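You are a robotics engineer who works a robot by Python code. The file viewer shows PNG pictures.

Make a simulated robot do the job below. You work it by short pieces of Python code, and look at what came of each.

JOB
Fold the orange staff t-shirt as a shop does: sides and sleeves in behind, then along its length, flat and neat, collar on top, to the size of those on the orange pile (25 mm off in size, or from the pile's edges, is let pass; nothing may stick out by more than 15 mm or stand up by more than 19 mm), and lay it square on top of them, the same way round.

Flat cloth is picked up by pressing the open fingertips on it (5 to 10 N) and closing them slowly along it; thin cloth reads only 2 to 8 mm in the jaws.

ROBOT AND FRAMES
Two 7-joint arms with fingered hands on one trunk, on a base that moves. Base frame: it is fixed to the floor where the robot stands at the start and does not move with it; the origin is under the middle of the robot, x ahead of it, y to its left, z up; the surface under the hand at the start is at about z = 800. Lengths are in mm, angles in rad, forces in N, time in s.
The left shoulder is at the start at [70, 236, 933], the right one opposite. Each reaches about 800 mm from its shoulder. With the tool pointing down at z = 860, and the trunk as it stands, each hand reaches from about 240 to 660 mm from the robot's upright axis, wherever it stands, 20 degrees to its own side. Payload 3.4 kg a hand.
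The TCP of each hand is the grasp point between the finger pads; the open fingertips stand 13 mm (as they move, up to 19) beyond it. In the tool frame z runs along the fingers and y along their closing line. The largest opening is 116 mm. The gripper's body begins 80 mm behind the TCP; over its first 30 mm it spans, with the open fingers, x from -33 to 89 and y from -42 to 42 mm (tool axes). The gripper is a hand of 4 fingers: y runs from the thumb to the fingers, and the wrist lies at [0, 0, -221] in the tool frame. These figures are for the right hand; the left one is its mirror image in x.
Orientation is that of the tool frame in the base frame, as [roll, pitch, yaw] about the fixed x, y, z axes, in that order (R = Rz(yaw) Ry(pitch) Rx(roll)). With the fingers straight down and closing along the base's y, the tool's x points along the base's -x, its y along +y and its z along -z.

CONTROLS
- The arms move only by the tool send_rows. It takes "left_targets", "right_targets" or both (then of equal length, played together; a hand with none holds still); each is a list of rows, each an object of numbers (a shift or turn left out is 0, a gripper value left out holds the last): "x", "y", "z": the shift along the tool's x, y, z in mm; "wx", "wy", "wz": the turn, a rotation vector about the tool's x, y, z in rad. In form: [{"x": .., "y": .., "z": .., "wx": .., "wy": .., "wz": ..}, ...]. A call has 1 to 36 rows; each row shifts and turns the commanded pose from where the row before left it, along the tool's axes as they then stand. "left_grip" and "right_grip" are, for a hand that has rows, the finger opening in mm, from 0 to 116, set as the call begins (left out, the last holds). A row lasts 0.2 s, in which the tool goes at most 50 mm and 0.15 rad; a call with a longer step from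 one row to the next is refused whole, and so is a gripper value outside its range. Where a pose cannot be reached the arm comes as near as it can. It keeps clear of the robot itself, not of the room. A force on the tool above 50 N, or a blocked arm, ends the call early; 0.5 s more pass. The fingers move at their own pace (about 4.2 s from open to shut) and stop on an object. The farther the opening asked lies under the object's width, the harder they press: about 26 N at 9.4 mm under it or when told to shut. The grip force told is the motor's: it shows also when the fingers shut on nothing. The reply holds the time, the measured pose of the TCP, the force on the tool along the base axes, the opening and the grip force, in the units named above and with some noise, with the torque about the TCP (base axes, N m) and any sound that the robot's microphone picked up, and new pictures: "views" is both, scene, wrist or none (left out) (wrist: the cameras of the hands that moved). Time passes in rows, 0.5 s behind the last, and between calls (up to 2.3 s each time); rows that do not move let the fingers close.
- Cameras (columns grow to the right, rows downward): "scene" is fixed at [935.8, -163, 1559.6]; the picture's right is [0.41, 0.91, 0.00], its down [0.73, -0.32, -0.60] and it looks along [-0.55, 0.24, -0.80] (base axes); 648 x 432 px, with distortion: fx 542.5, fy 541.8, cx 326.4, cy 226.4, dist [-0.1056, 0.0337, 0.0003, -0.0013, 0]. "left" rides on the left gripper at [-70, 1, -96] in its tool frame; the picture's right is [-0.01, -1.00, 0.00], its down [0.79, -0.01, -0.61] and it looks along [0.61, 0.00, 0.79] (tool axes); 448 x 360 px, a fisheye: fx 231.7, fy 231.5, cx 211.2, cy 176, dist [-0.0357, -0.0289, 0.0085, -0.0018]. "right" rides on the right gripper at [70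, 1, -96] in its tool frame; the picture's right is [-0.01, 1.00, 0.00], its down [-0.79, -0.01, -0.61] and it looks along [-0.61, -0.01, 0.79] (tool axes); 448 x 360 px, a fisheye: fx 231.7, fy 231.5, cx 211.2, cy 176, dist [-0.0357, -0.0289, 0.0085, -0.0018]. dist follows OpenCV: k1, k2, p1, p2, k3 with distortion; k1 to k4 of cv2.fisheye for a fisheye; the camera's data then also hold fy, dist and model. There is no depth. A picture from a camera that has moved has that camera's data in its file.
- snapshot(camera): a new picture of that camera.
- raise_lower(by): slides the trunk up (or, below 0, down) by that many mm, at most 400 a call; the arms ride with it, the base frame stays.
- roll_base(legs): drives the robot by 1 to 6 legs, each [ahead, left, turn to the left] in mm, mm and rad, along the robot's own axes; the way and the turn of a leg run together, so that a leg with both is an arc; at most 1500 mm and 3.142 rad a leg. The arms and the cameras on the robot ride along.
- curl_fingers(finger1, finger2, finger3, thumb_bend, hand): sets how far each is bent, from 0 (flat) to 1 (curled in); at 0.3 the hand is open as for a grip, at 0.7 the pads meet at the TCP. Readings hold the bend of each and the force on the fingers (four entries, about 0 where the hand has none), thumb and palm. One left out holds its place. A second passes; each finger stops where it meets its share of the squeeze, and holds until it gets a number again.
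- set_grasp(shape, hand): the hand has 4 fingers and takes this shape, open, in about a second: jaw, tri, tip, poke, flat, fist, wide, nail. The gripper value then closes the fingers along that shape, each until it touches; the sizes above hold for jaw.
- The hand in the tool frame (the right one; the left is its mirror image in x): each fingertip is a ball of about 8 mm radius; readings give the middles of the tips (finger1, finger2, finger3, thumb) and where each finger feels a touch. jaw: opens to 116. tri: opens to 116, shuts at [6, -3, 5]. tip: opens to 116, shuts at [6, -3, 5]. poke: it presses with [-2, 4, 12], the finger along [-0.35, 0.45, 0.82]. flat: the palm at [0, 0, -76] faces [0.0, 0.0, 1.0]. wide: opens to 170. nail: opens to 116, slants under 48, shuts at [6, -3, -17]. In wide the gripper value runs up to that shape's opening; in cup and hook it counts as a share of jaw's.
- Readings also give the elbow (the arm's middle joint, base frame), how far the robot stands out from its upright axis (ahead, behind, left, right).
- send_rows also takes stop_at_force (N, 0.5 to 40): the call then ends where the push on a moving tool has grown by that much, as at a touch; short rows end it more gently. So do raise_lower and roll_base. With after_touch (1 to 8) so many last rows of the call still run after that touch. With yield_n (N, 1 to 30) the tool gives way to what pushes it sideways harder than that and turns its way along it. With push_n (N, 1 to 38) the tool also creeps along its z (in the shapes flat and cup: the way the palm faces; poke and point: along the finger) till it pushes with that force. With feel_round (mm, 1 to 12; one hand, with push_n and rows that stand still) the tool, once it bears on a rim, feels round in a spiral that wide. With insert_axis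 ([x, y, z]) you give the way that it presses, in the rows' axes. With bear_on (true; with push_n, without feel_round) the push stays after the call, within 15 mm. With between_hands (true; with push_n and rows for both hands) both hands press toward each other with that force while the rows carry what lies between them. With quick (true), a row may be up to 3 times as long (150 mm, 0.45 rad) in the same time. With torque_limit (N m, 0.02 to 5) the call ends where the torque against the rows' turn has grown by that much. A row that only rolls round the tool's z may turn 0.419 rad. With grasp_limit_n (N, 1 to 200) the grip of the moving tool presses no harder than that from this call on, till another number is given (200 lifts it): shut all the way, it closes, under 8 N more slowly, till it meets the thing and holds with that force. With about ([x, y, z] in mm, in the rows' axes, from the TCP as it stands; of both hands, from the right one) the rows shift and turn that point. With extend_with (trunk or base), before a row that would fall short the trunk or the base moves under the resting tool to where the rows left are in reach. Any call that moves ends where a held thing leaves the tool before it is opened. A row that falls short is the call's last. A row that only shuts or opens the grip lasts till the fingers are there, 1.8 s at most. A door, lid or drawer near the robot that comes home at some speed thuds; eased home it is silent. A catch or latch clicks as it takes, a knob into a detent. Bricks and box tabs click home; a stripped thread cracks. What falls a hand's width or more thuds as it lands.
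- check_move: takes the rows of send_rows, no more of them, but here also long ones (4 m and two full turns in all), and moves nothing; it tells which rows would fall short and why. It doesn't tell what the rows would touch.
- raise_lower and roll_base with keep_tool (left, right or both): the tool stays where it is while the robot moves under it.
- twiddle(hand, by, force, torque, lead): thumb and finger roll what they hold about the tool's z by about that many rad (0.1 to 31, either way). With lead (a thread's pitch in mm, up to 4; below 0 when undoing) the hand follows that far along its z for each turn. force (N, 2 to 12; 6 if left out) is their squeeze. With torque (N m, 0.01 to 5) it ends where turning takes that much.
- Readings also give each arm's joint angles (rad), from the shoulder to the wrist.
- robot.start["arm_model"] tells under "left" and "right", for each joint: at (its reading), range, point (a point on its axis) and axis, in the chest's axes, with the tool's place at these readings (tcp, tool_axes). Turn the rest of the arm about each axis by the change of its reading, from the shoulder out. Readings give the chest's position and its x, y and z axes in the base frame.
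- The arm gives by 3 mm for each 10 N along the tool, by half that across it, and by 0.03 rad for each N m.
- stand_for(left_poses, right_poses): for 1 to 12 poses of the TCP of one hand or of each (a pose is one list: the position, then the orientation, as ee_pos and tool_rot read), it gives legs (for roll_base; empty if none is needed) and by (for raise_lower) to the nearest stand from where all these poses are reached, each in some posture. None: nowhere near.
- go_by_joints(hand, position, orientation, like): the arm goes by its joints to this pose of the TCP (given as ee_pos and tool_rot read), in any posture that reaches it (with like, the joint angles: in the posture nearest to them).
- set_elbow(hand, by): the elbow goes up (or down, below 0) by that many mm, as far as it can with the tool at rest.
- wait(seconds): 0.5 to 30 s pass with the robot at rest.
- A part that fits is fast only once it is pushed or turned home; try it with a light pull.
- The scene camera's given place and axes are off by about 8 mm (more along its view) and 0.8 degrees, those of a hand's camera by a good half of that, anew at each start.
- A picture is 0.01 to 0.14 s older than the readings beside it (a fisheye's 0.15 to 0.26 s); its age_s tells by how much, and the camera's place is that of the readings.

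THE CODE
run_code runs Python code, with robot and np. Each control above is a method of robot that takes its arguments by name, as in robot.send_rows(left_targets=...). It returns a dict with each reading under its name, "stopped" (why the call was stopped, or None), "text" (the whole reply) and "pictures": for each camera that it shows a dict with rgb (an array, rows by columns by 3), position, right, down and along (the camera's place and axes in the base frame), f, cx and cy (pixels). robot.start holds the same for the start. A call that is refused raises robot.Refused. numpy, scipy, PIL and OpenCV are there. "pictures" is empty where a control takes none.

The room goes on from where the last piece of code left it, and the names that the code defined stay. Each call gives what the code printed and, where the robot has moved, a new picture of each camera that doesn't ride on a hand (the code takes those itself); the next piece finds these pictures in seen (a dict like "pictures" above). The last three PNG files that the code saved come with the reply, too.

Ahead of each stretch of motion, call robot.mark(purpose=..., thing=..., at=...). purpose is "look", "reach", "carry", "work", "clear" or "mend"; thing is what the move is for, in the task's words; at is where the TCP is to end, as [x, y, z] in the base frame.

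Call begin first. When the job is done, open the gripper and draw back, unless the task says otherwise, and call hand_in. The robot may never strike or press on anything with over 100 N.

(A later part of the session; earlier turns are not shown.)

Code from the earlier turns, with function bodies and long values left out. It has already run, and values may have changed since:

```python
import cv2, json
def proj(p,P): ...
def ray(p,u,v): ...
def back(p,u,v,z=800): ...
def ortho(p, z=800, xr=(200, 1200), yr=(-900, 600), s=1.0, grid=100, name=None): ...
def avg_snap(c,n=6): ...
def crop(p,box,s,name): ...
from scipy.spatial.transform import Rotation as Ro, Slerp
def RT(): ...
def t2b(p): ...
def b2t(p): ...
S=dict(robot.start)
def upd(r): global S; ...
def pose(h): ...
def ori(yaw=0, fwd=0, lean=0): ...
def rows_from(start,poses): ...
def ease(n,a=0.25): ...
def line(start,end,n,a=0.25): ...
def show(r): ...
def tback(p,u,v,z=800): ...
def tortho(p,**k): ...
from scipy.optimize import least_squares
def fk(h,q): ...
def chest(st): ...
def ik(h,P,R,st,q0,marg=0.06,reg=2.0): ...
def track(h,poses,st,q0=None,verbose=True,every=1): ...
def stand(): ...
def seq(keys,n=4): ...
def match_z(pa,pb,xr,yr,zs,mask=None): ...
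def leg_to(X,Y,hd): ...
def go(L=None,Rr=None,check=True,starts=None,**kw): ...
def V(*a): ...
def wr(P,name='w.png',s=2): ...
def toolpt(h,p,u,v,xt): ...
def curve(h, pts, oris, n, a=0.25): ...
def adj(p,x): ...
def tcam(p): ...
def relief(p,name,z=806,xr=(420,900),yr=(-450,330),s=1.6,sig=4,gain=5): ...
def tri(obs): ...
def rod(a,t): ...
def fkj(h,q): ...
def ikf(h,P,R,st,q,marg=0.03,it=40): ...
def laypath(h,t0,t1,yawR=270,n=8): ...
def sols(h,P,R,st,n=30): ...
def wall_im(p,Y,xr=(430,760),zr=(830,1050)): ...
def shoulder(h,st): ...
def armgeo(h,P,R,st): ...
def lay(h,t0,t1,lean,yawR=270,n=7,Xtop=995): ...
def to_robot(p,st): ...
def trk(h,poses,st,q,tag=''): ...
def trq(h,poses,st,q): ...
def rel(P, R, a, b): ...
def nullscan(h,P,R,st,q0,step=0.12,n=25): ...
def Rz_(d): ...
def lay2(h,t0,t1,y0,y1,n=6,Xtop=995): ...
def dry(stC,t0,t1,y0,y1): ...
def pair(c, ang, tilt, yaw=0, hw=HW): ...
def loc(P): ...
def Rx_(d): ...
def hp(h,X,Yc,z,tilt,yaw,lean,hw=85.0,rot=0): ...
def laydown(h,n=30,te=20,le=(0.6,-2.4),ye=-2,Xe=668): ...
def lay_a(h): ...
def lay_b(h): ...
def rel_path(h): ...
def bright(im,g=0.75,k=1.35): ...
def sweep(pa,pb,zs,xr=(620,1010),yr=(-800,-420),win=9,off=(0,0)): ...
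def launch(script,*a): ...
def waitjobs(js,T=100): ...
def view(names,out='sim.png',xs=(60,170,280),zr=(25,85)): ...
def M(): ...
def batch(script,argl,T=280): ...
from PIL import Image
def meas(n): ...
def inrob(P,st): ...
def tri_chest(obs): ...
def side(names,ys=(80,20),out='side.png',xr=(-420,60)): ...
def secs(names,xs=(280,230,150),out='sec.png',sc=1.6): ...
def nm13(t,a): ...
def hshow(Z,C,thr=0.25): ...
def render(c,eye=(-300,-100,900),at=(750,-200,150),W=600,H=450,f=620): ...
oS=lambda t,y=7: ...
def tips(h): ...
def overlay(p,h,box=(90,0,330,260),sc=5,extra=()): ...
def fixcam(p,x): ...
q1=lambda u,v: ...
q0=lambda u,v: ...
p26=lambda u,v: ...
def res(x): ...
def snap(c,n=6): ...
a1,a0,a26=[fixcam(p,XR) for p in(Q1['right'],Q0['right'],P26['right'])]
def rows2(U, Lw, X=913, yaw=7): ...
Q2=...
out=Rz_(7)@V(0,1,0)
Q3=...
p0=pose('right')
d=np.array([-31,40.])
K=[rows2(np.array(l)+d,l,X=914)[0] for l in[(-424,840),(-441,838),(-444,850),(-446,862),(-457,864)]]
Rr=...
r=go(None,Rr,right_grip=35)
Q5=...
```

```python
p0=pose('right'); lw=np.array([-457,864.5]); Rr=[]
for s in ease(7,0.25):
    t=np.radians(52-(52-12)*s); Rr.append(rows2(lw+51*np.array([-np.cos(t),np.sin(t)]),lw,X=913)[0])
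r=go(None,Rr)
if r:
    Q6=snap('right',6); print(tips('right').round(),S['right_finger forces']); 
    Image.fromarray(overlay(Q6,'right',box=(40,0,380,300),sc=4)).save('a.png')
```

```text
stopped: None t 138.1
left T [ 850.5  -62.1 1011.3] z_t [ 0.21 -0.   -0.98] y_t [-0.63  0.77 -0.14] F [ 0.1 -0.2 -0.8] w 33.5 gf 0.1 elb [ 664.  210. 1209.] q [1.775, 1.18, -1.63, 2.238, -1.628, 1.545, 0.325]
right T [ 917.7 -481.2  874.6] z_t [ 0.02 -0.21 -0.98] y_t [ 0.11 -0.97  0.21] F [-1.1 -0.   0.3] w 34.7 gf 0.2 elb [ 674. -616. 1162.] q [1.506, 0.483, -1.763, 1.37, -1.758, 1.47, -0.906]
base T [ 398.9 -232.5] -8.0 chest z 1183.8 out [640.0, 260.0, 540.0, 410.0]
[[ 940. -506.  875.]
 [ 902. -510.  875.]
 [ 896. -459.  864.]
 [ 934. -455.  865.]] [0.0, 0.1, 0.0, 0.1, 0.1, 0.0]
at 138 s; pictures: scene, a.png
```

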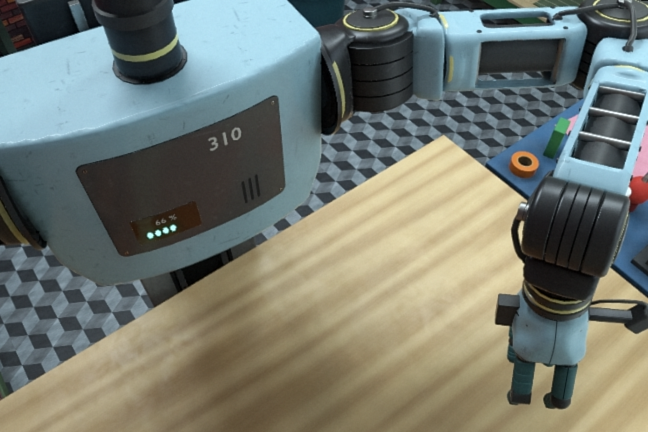

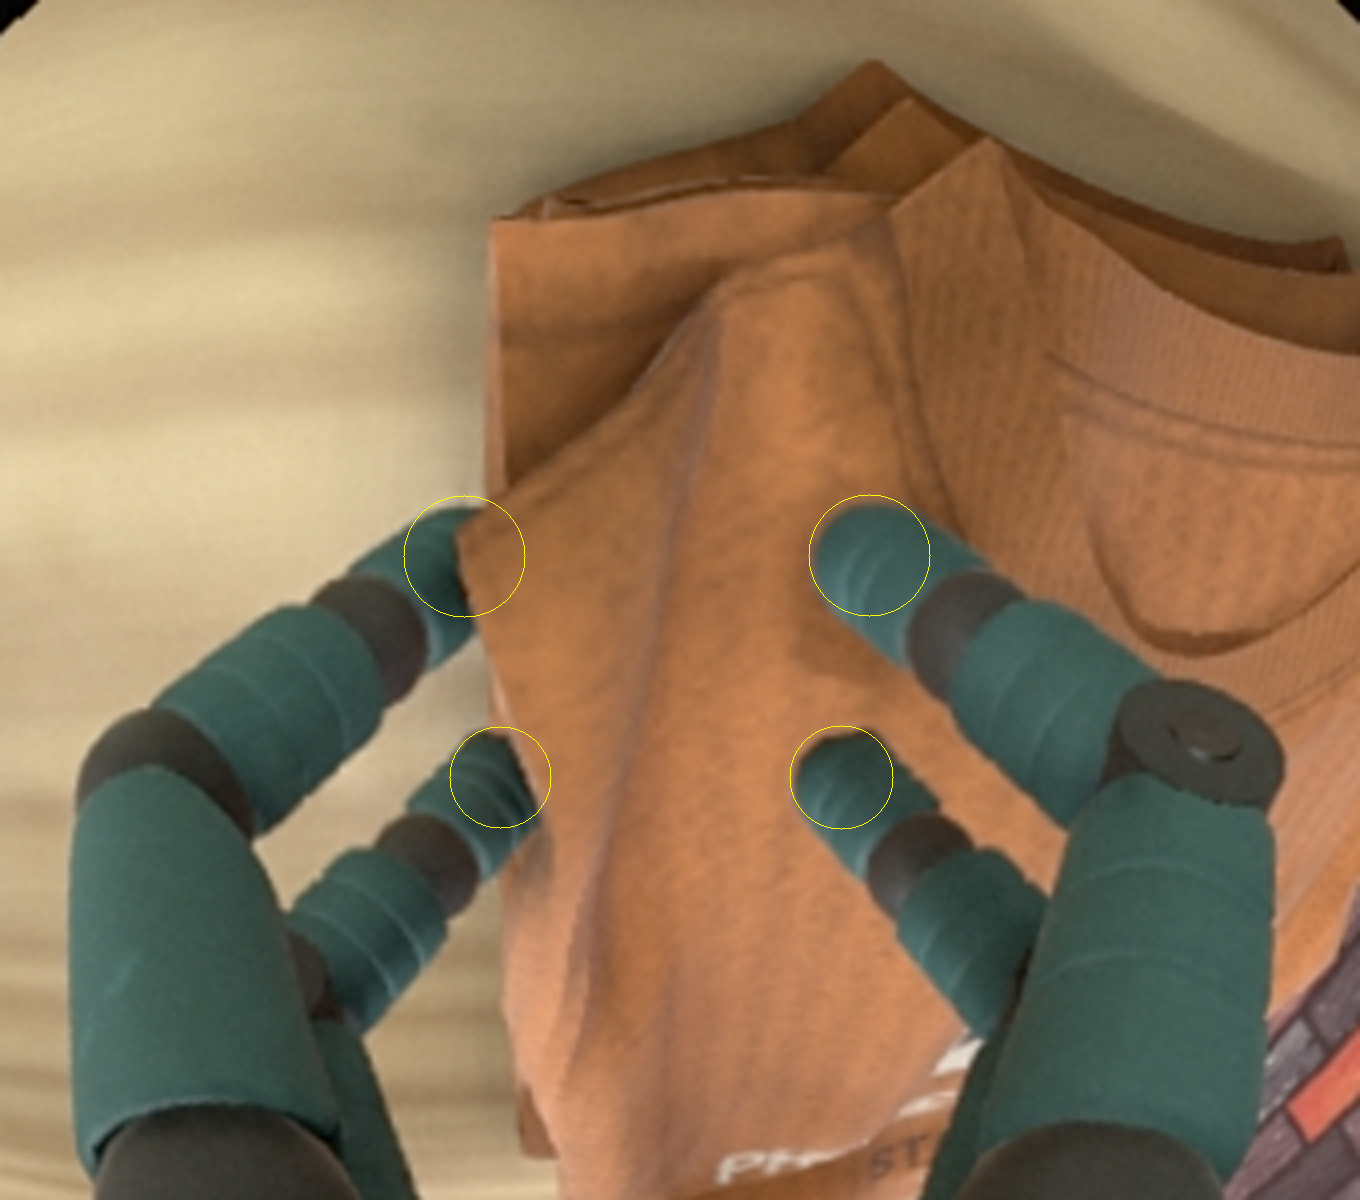

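```python
p0=pose('right'); Rr=[(p0[0]+V(0,2*s,1*s),p0[1]) for s in np.linspace(1/8,1,8)]
r=go(None,Rr,right_grip=0)
if r:
    Q7=snap('right',6); print(tips('right').round(),S['right_finger forces']); 
    Image.fromarray(overlay(Q7,'right',box=(40,0,380,300),sc=4)).save('a.png')
```

```text
stopped: None t 141.7
left T [ 850.5  -62.  1011.3] z_t [ 0.21 -0.   -0.98] y_t [-0.63  0.77 -0.14] F [-0.  -0.2 -0.3] w 33.5 gf 0.1 elb [ 664.  210. 1209.] q [1.775, 1.18, -1.63, 2.238, -1.628, 1.546, 0.325]
right T [ 917.5 -479.9  875.7] z_t [ 0.02 -0.21 -0.98] y_t [ 0.11 -0.97  0.21] F [-0.4  0.1  0.5] w 0.0 gf 26.4 elb [ 674. -615. 1162.] q [1.506, 0.482, -1.761, 1.37, -1.756, 1.473, -0.904]
base T [ 398.9 -232.5] -8.0 chest z 1183.8 out [640.0, 260.0, 540.0, 410.0]
[[ 937. -489.  871.]
 [ 899. -491.  871.]
 [ 898. -476.  868.]
 [ 935. -474.  868.]] [0.0, 0.0, 0.0, 0.0, 0.0, 0.1]
at 142 s; pictures: scene, a.png
```

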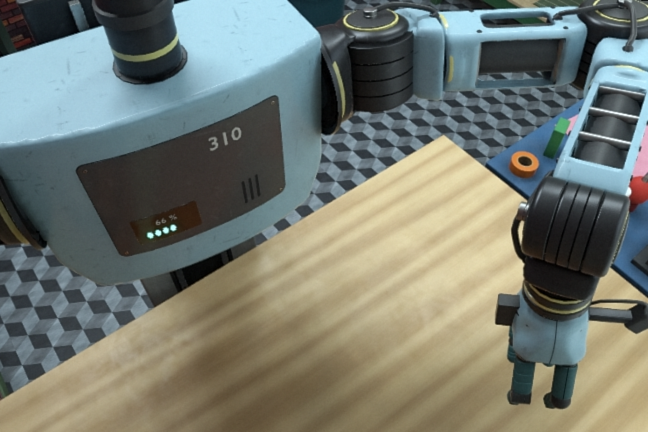

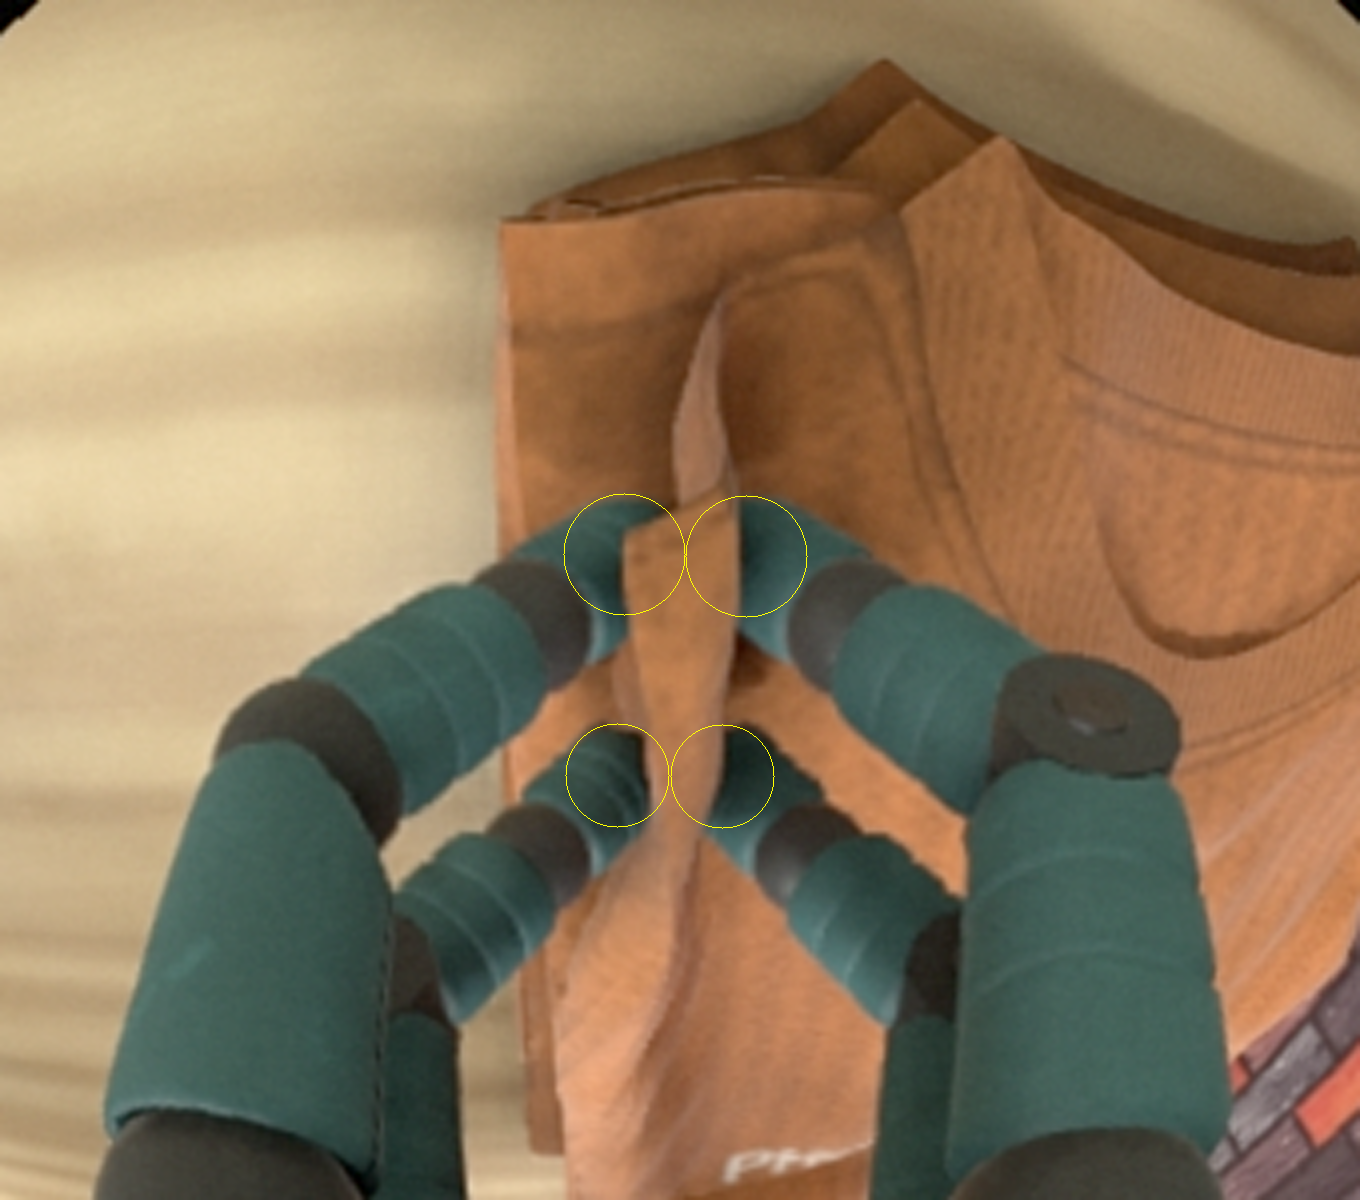

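```python
st=stand(); S2=(390,-280,-20,st[3])
tR=(V(778,-555,1035),Rz_(-25)@ori(180,0,-28)); rR=rel(*tR,S2,st); print(rR[0].round(), np.round(armgeo('right',*tR,S2)))
tL=(V(880,-290,1000),ori(12,12,-12)); rL=rel(*tL,S2,st); print(rL[0].round())
p0=pose('right')
Rr=curve('right',[p0[0],(905,-470,925),rR[0]],[p0[1],Slerp([0,1],Ro.from_matrix([p0[1],rR[1]]))(0.3).as_matrix(),rR[1]],12)
L=line(pose('left'),rL,12)
trq('right',Rr,st,np.array(S['right_joint angles'])); q=trq('left',L,st,np.array(S['left_joint angles'])); print([round(armgeo('right',*p,st)[1]) for p in Rr])
trk('left',[(V(935,-494,862),ori(0,3,-3))],S2,q)
robot.mark(purpose='mend',thing='orange staff t-shirt',at=t2b(tR[0]).round().tolist())
r=go(L,Rr) if armgeo('right',*tR,S2)[1]>-718 else None
if r:
    Q8={c:snap(c,4) for c in('left','right')}; wr(Q8,s=1.9)
```

```text
[ 835. -421. 1035.] [ 450. -677.]
[ 880. -141. 1000.]
   right [ 835. -421. 1035.] worst 0.2 [ 1.81  0.32 -1.72  1.56 -1.48  1.98 -0.29] elb [ 689. -573. 1243.]
   left [ 880. -141. 1000.] worst 0.1 [ 1.71  0.98 -1.63  2.1  -1.67  1.35  0.16] elb [ 708.  175. 1207.]
[-615, -614, -611, -608, -604, -601, -596, -591, -586, -581, -577, -576]
 left [ 935. -494.  862.] 0.3 [ 1.42 -0.09 -1.71  0.69 -1.6   1.31 -0.42] elb [ 772. -224. 1141.]
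stopped: None t 144.7
left T [ 880.  -140.9 1000.1] z_t [ 0.24 -0.16 -0.96] y_t [-0.4   0.89 -0.24] F [ 0.2  0.6 -0.4] w 33.5 gf 0.0 elb [ 705.  175. 1206.] q [1.702, 0.986, -1.616, 2.115, -1.672, 1.365, 0.157]
right T [ 834.3 -420.8 1034.7] z_t [-0.1  -0.46 -0.88] y_t [-0.2  -0.86  0.47] F [-0.4 -0.2 -0.5] w 0.0 gf 26.1 elb [ 678. -562. 1287.] q [2.0, 0.274, -1.939, 1.571, -1.302, 1.81, -0.319]
base T [ 398.9 -232.5] -8.0 chest z 1184.0 out [560.0, 260.0, 510.0, 350.0]
at 145 s; pictures: scene, w.png
```

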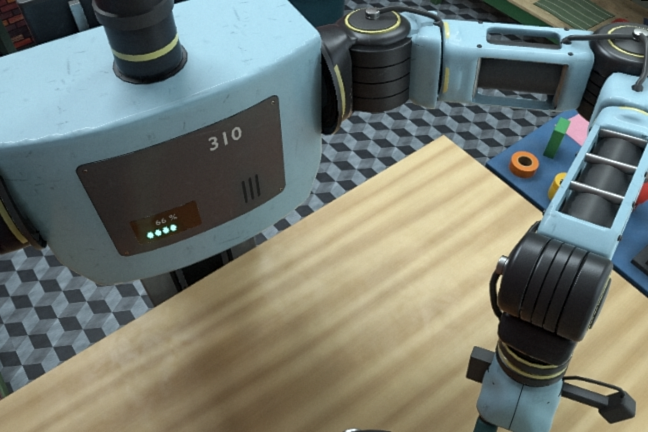

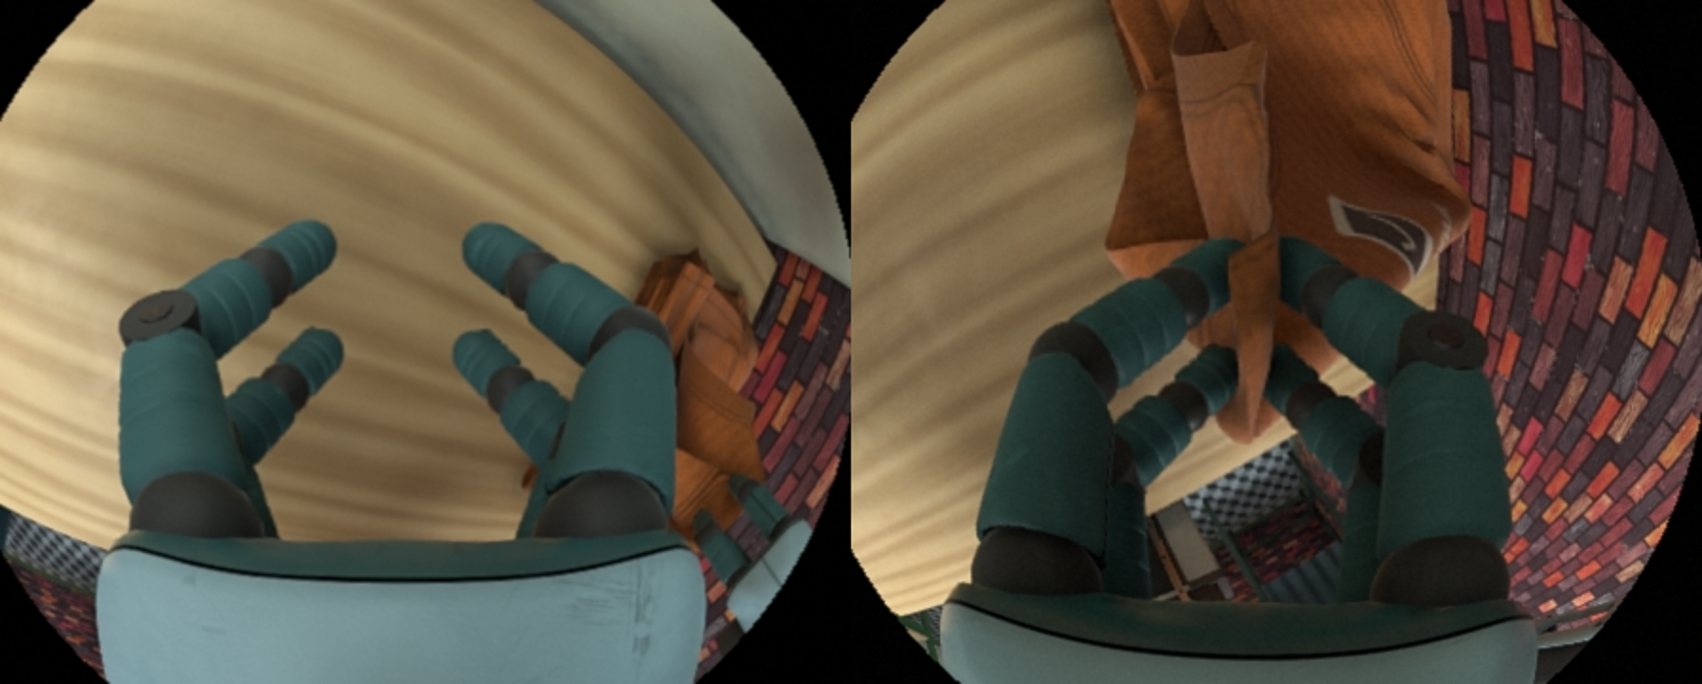

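```python
r=upd(robot.roll_base(legs=[leg_to(*S2[:3])])); show(r)
Q9={c:snap(c,4) for c in('left','right')}
p0=pose('left'); L=line(p0,(V(925,-440,935),ori(3,6,-8)),9)
robot.mark(purpose='mend',thing='orange staff t-shirt',at=t2b([935,-494,858]).round().tolist())
trq('left',L,stand(),np.array(S['left_joint angles']))
wr(Q9,s=1.9)
```

```text
stopped: None t 149.3
left T [ 880.5 -289.4 1000.1] z_t [ 0.21 -0.2  -0.96] y_t [-0.2   0.95 -0.24] F [ 0.1 -0.2 -0.2] w 33.5 gf 0.1 elb [ 774.   55. 1206.] q [1.702, 0.986, -1.616, 2.114, -1.67, 1.365, 0.155]
right T [ 777.9 -554.5 1034.8] z_t [-0.19 -0.43 -0.88] y_t [-0.37 -0.8   0.47] F [-0.7  0.2 -0.2] w 0.0 gf 26.0 elb [ 594. -660. 1287.] q [2.0, 0.278, -1.939, 1.573, -1.304, 1.808, -0.319]
base T [ 385.8 -282.1] -20.2 chest z 1184.0 out [560.0, 260.0, 510.0, 350.0]
   left [ 925. -440.  935.] worst 0.2 [ 1.56  0.33 -1.66  1.34 -1.63  1.32 -0.14] elb [ 809. -120. 1181.]
at 149 s; pictures: scene, w.png
```

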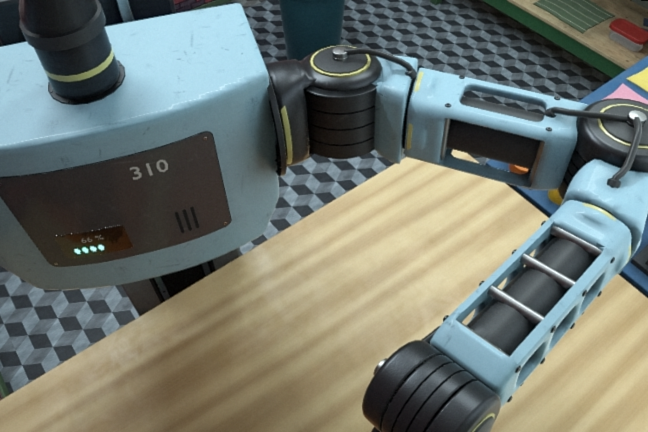

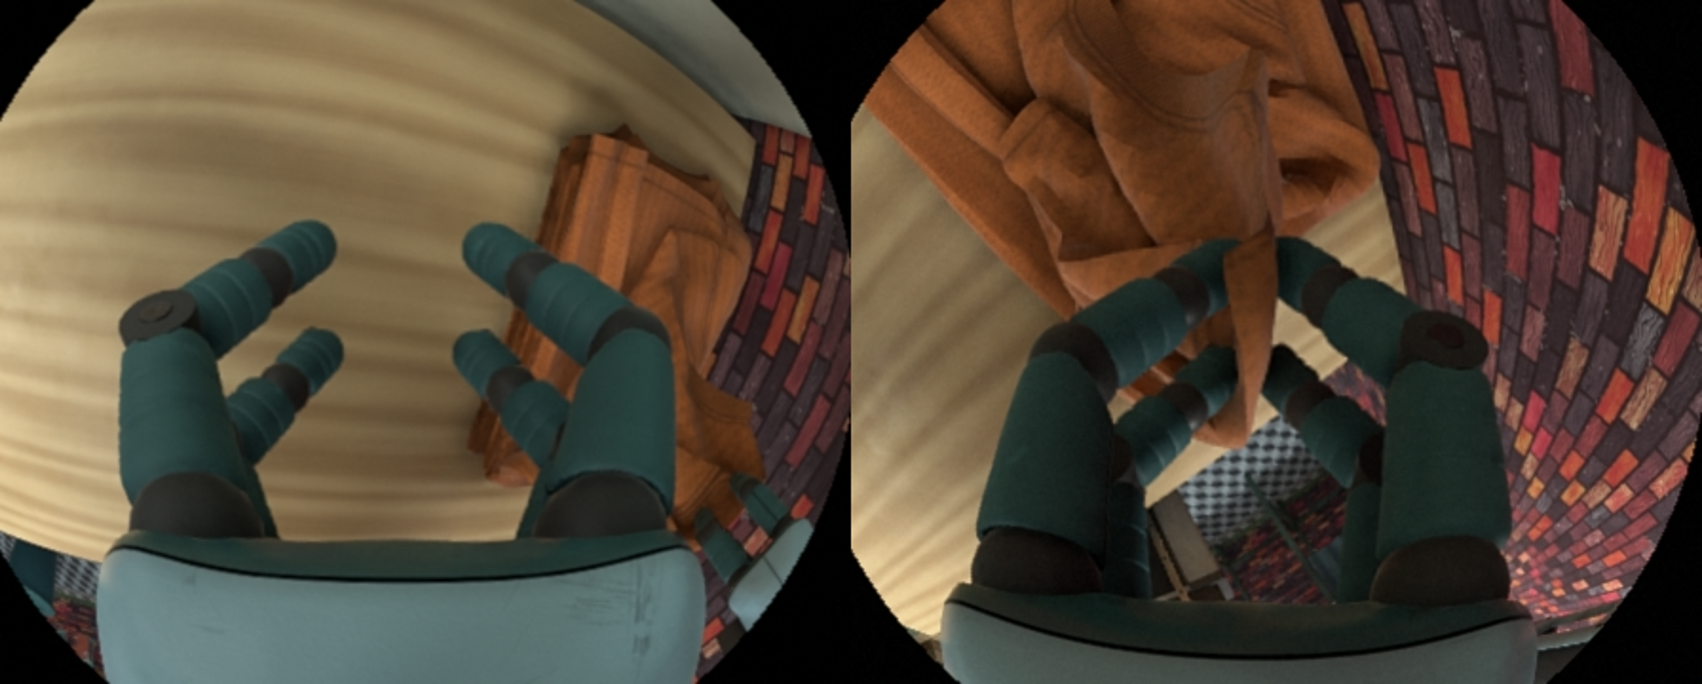

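```python
L=line(p0,(V(930,-475,915),ori(2,4,-5)),10)
r=go(L,None)
if r:
    Q10=snap('left',8); Image.fromarray(overlay(Q10,'left',box=(60,0,400,300),sc=4)).save('a.png')
    Image.fromarray(bright(tortho(Q10,z=852,xr=(760,1020),yr=(-680,-420),s=3.5,grid=20).astype(float))).save('b.png')
```

```text
stopped: None t 151.8
left T [ 929.3 -476.   915. ] z_t [ 0.07 -0.08 -0.99] y_t [-0.03  1.   -0.09] F [ 0.4 -0.1 -0.1] w 33.5 gf 0.0 elb [ 798. -175. 1168.] q [1.52, 0.122, -1.653, 1.052, -1.614, 1.368, -0.244]
right T [ 777.5 -555.6 1034.7] z_t [-0.19 -0.42 -0.88] y_t [-0.37 -0.8   0.47] F [-0.8 -0.1  0. ] w 0.0 gf 26.0 elb [ 594. -661. 1288.] q [2.002, 0.279, -1.937, 1.576, -1.302, 1.808, -0.318]
base T [ 385.7 -282.2] -20.2 chest z 1184.0 out [650.0, 260.0, 310.0, 350.0]
at 152 s; pictures: scene, a.png, b.png
```

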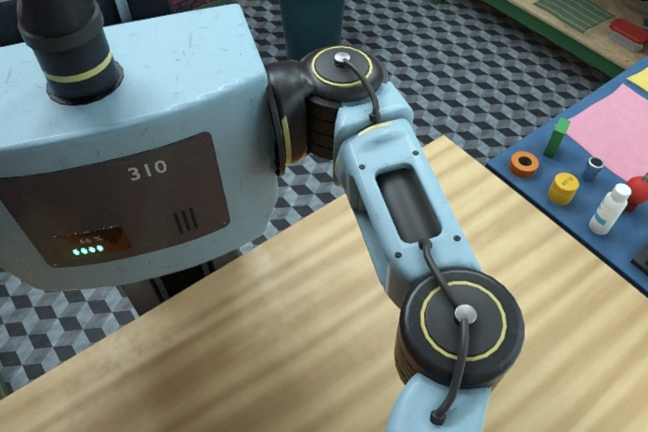

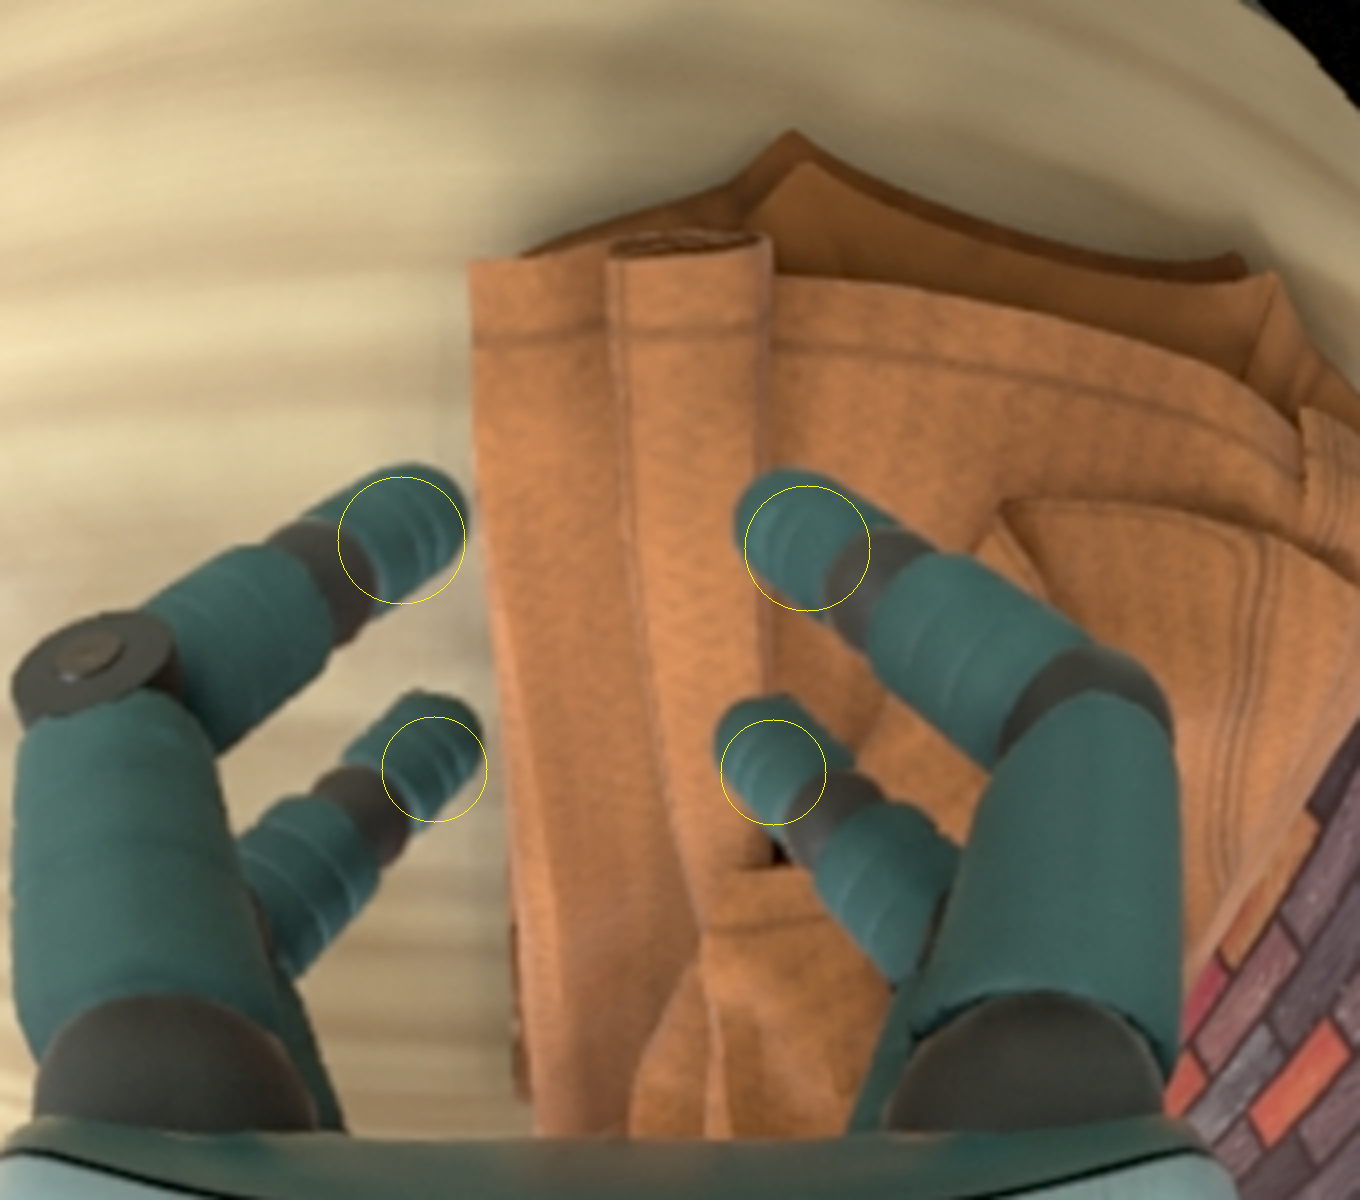

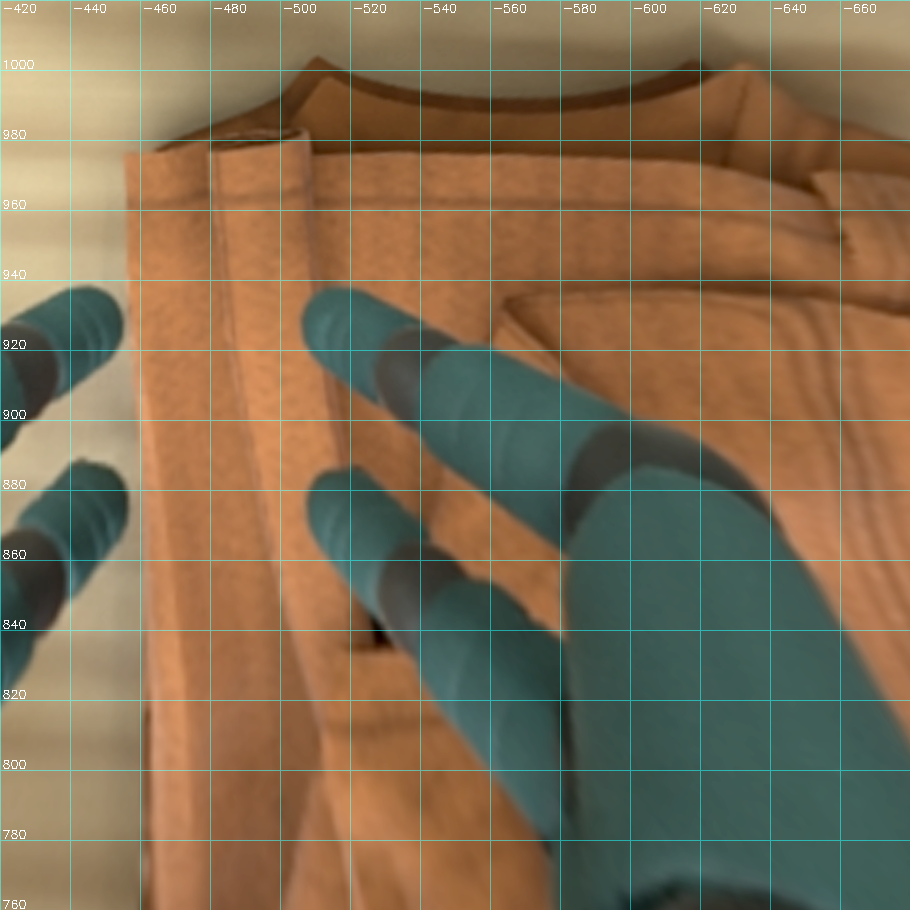

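```python
Image.fromarray(cv2.resize(bright(Q9['left']['rgb'].astype(float))[50:150,280:410],None,fx=9,fy=9,interpolation=cv2.INTER_CUBIC)).save('a.png')
Image.fromarray(cv2.resize(bright(Q10['rgb'].astype(float))[20:130,160:300],None,fx=9,fy=9,interpolation=cv2.INTER_CUBIC)).save('b.png')
for nme,uv in dict(low=[(Q2,40+858/4-.5,57/4-.5),(Q5,40+558/4-.5,71/4-.5),(a0,*q0(448,118))],top=[(Q2,40+918/4-.5,103/4-.5),(Q5,40+622/4-.5,102/4-.5),(Q7,40+916/4-.5,99/4-.5),(a1,*q1(692,135))],
   lowR=[(Q2,40+1243/4-.5,204/4-.5),(Q5,40+876/4-.5,139/4-.5),(Q7,40+1348/4-.5,237/4-.5)],hem=[(Q5,40+416/4-.5,236/4-.5),(Q7,40+500/4-.5,220/4-.5)]).items(): print(nme,tri(uv))
```

```text
low (array([1010.73629364, -520.01120743,  808.15055881]), [0.9, 1.0, 0.8])
top (array([1002.95257057, -524.53075385,  820.88640686]), [0.6, 0.6, 0.2, 1.0])
lowR (array([1013.85554851, -674.62110031,  801.17074326]), [0.8, 0.9, 0.4])
hem (array([ 975.91773393, -456.57391125,  848.90536912]), [0.0, 0.0])
at 152 s; pictures: a.png, b.png
```

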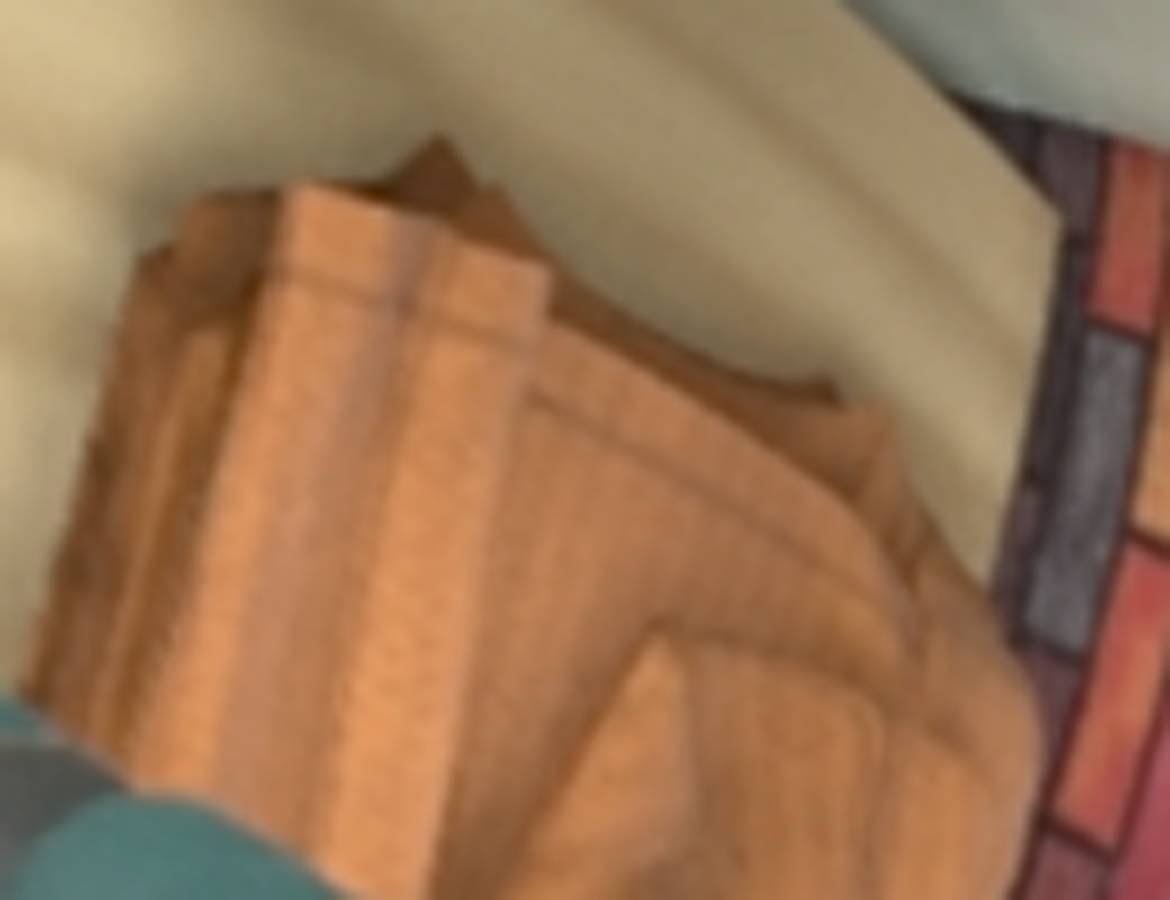

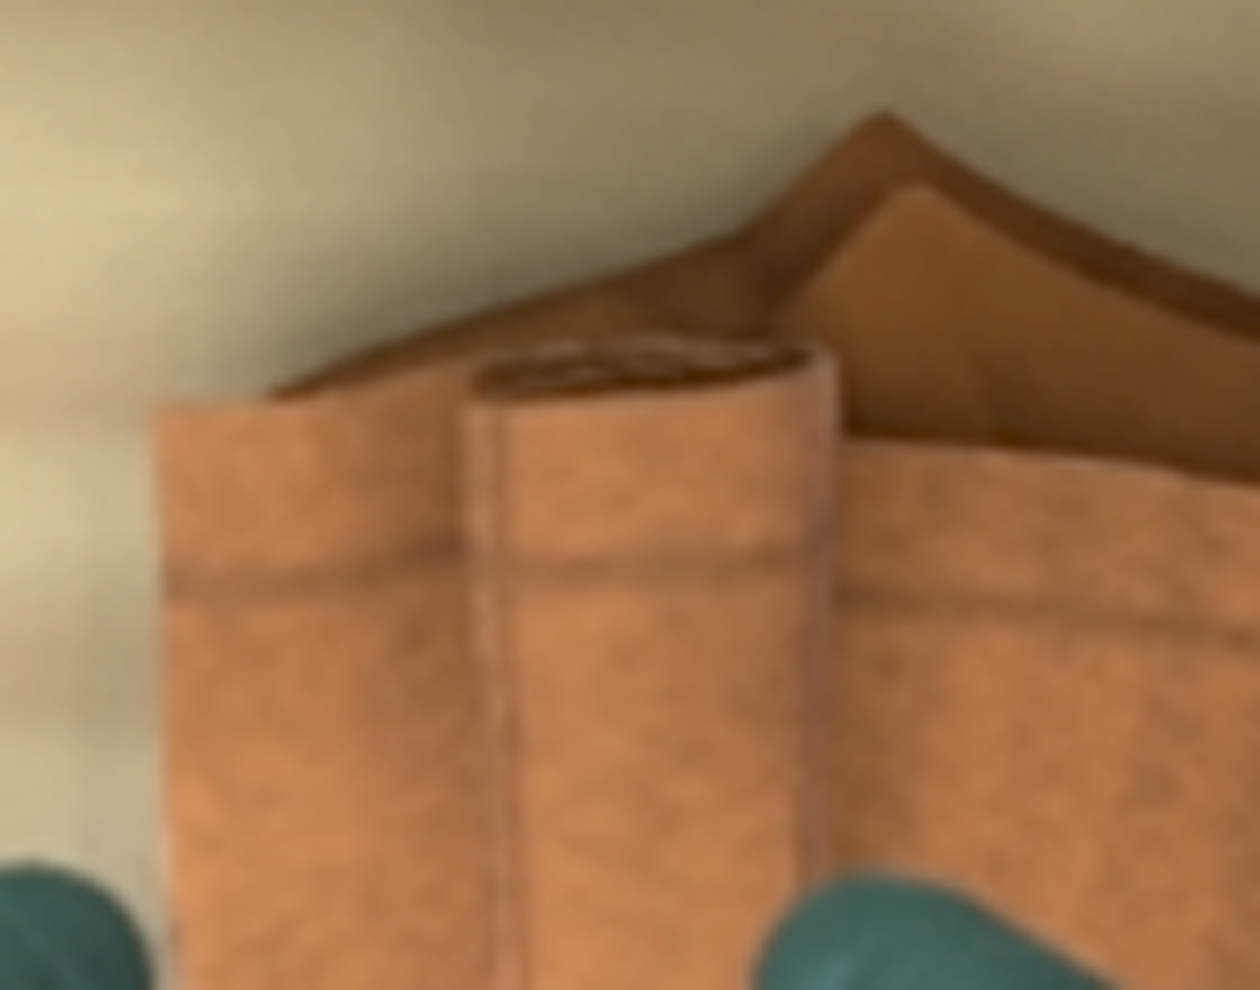

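```python
u9=lambda u,v:(280+u/9-.5,50+v/9-.5); u10=lambda u,v:(160+u/9-.5,20+v/9-.5); o10=lambda u,v:(60+u/4-.5,v/4-.5)
KN=[(Q10,u10(885,108),(1011,-521,805)),(Q10,u10(922,182),(1003,-524.5,821)),(Q10,o10(1240,252),(1014,-674.6,802)),(Q10,u10(153,407),(976,-456.6,849)),
    (Q9['left'],u9(438,132),(1011,-521,805)),(Q9['left'],u9(1062,215),(1106,-774,800)),(Q9['left'],u9(830,378),(1014,-674.6,802)),(Q9['left'],u9(297,183),(976,-456.6,849))]
tl3=tips('left'); order=[]
for uv in [o10(412,520),o10(792,526),o10(434,745),o10(764,746)]:
    k=np.argmin([np.hypot(*(np.array(proj(tcam(Q10),t))-uv)) for t in tl3]); KN.append((Q10,uv,tl3[k]))
def resL(x):
    o=[]
    for p,uv,X in KN: o+=list((np.array(proj(tcam(fixcam(p,x)),np.array(X,float)))-uv)/1.5)
    return np.r_[o,x[:3]/0.6,x[3:]/4]
sol=least_squares(resL,np.zeros(6)+1e-3,method='lm'); XL=sol.x; print(XL.round(2),np.round(sol.fun*1.5,1))
b9,b10=fixcam(Q9['left'],XL),fixcam(Q10,XL)
print('roll outer',tri([(b9,*u9(452,240)),(b10,*u10(466,405))]),'roll inner',tri([(b9,*u9(548,268)),(b10,*u10(835,365))]))
print('seam on roll',tri([(b9,*u9(425,318)),(b10,*u10(505,572))]),'flap seam',tri([(b9,*u9(400,300)),(b10,*u10(455,548))]),'body seam',tri([(b9,*u9(535,400)),(b10,*u10(1000,612))]))
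Image.fromarray(bright(tortho(b10,z=860,xr=(800,1020),yr=(-620,-420),s=4.5,grid=20).astype(float))).save('b.png')
```

```text
[ 0.53  0.5  -0.62 -0.39  4.62 -5.94] [-4.  -1.4 -0.1 -1.5  0.9 -1.6  3.4 -0.1  0.3 -0.3 -0.9 -0.2  1.1 -0.2
  0.5  1.7 -0.6 -0.1  0.6  1.5  0.4 -0.4 -0.8  1.   1.3  1.2 -1.6 -0.1
  1.7 -2.2]
roll outer (array([ 978.24985549, -478.16705327,  862.28507992]), [0.5, 0.5]) roll inner (array([ 983.65039896, -508.07550013,  855.55268   ]), [0.6, 0.6])
seam on roll (array([ 964.44084169, -482.37510741,  856.33072302]), [1.1, 1.1]) flap seam (array([ 965.80151694, -478.55672179,  853.50457164]), [1.0, 1.0]) body seam (array([ 962.04372149, -529.78477934,  840.04694107]), [1.6, 1.6])
at 152 s; pictures: b.png
```

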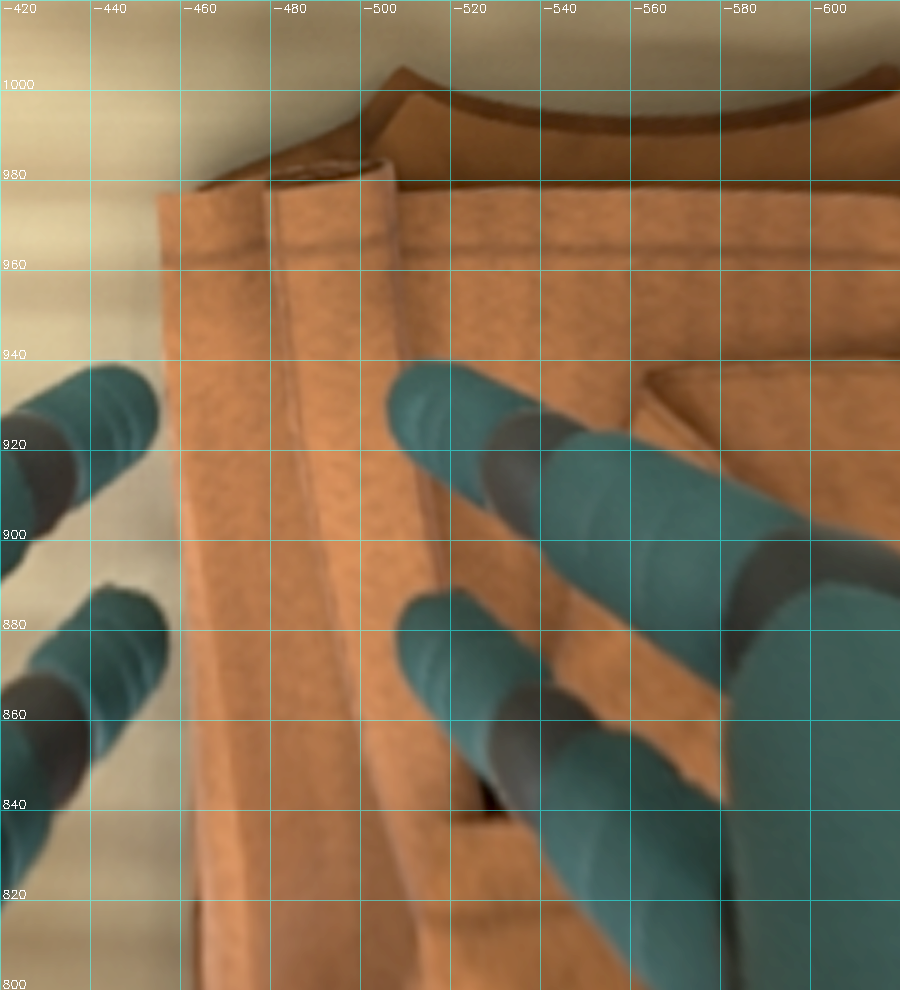

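```python
p0=pose('left'); tg=(V(938,-497,861),ori(7,2,0))
L=curve('left',[p0[0],(937,-495,885),tg[0]],[p0[1],tg[1],tg[1]],7); trq('left',L,stand(),np.array(S['left_joint angles']))
r=go(L,None)
if r:
    Q11=snap('left',6); print(tips('left').round()); Image.fromarray(overlay(Q11,'left',box=(60,0,400,300),sc=4)).save('a.png')
```

```text
left [ 938. -497.  861.] worst 0.2 [ 1.4  -0.25 -1.68  0.37 -1.6   1.37 -0.46] elb [ 741. -264. 1137.]
stopped: None t 154.5
left T [ 939.5 -497.3  861.4] z_t [ 0.04 -0.   -1.  ] y_t [-0.12  0.99 -0.01] F [-0.1 -0.7  0.3] w 33.5 gf 0.0 elb [ 754. -250. 1139.] q [1.41, -0.195, -1.688, 0.496, -1.609, 1.367, -0.391]
right T [ 777.5 -556.  1034.6] z_t [-0.19 -0.42 -0.88] y_t [-0.37 -0.8   0.47] F [-0.8 -0.   0. ] w 0.0 gf 25.9 elb [ 594. -661. 1288.] q [2.002, 0.279, -1.937, 1.576, -1.302, 1.808, -0.318]
base T [ 385.7 -282.2] -20.2 chest z 1184.0 out [670.0, 260.0, 300.0, 350.0]
[[ 955. -469.  858.]
 [ 917. -474.  855.]
 [ 924. -524.  856.]
 [ 961. -519.  857.]]
at 155 s; pictures: scene, a.png
```

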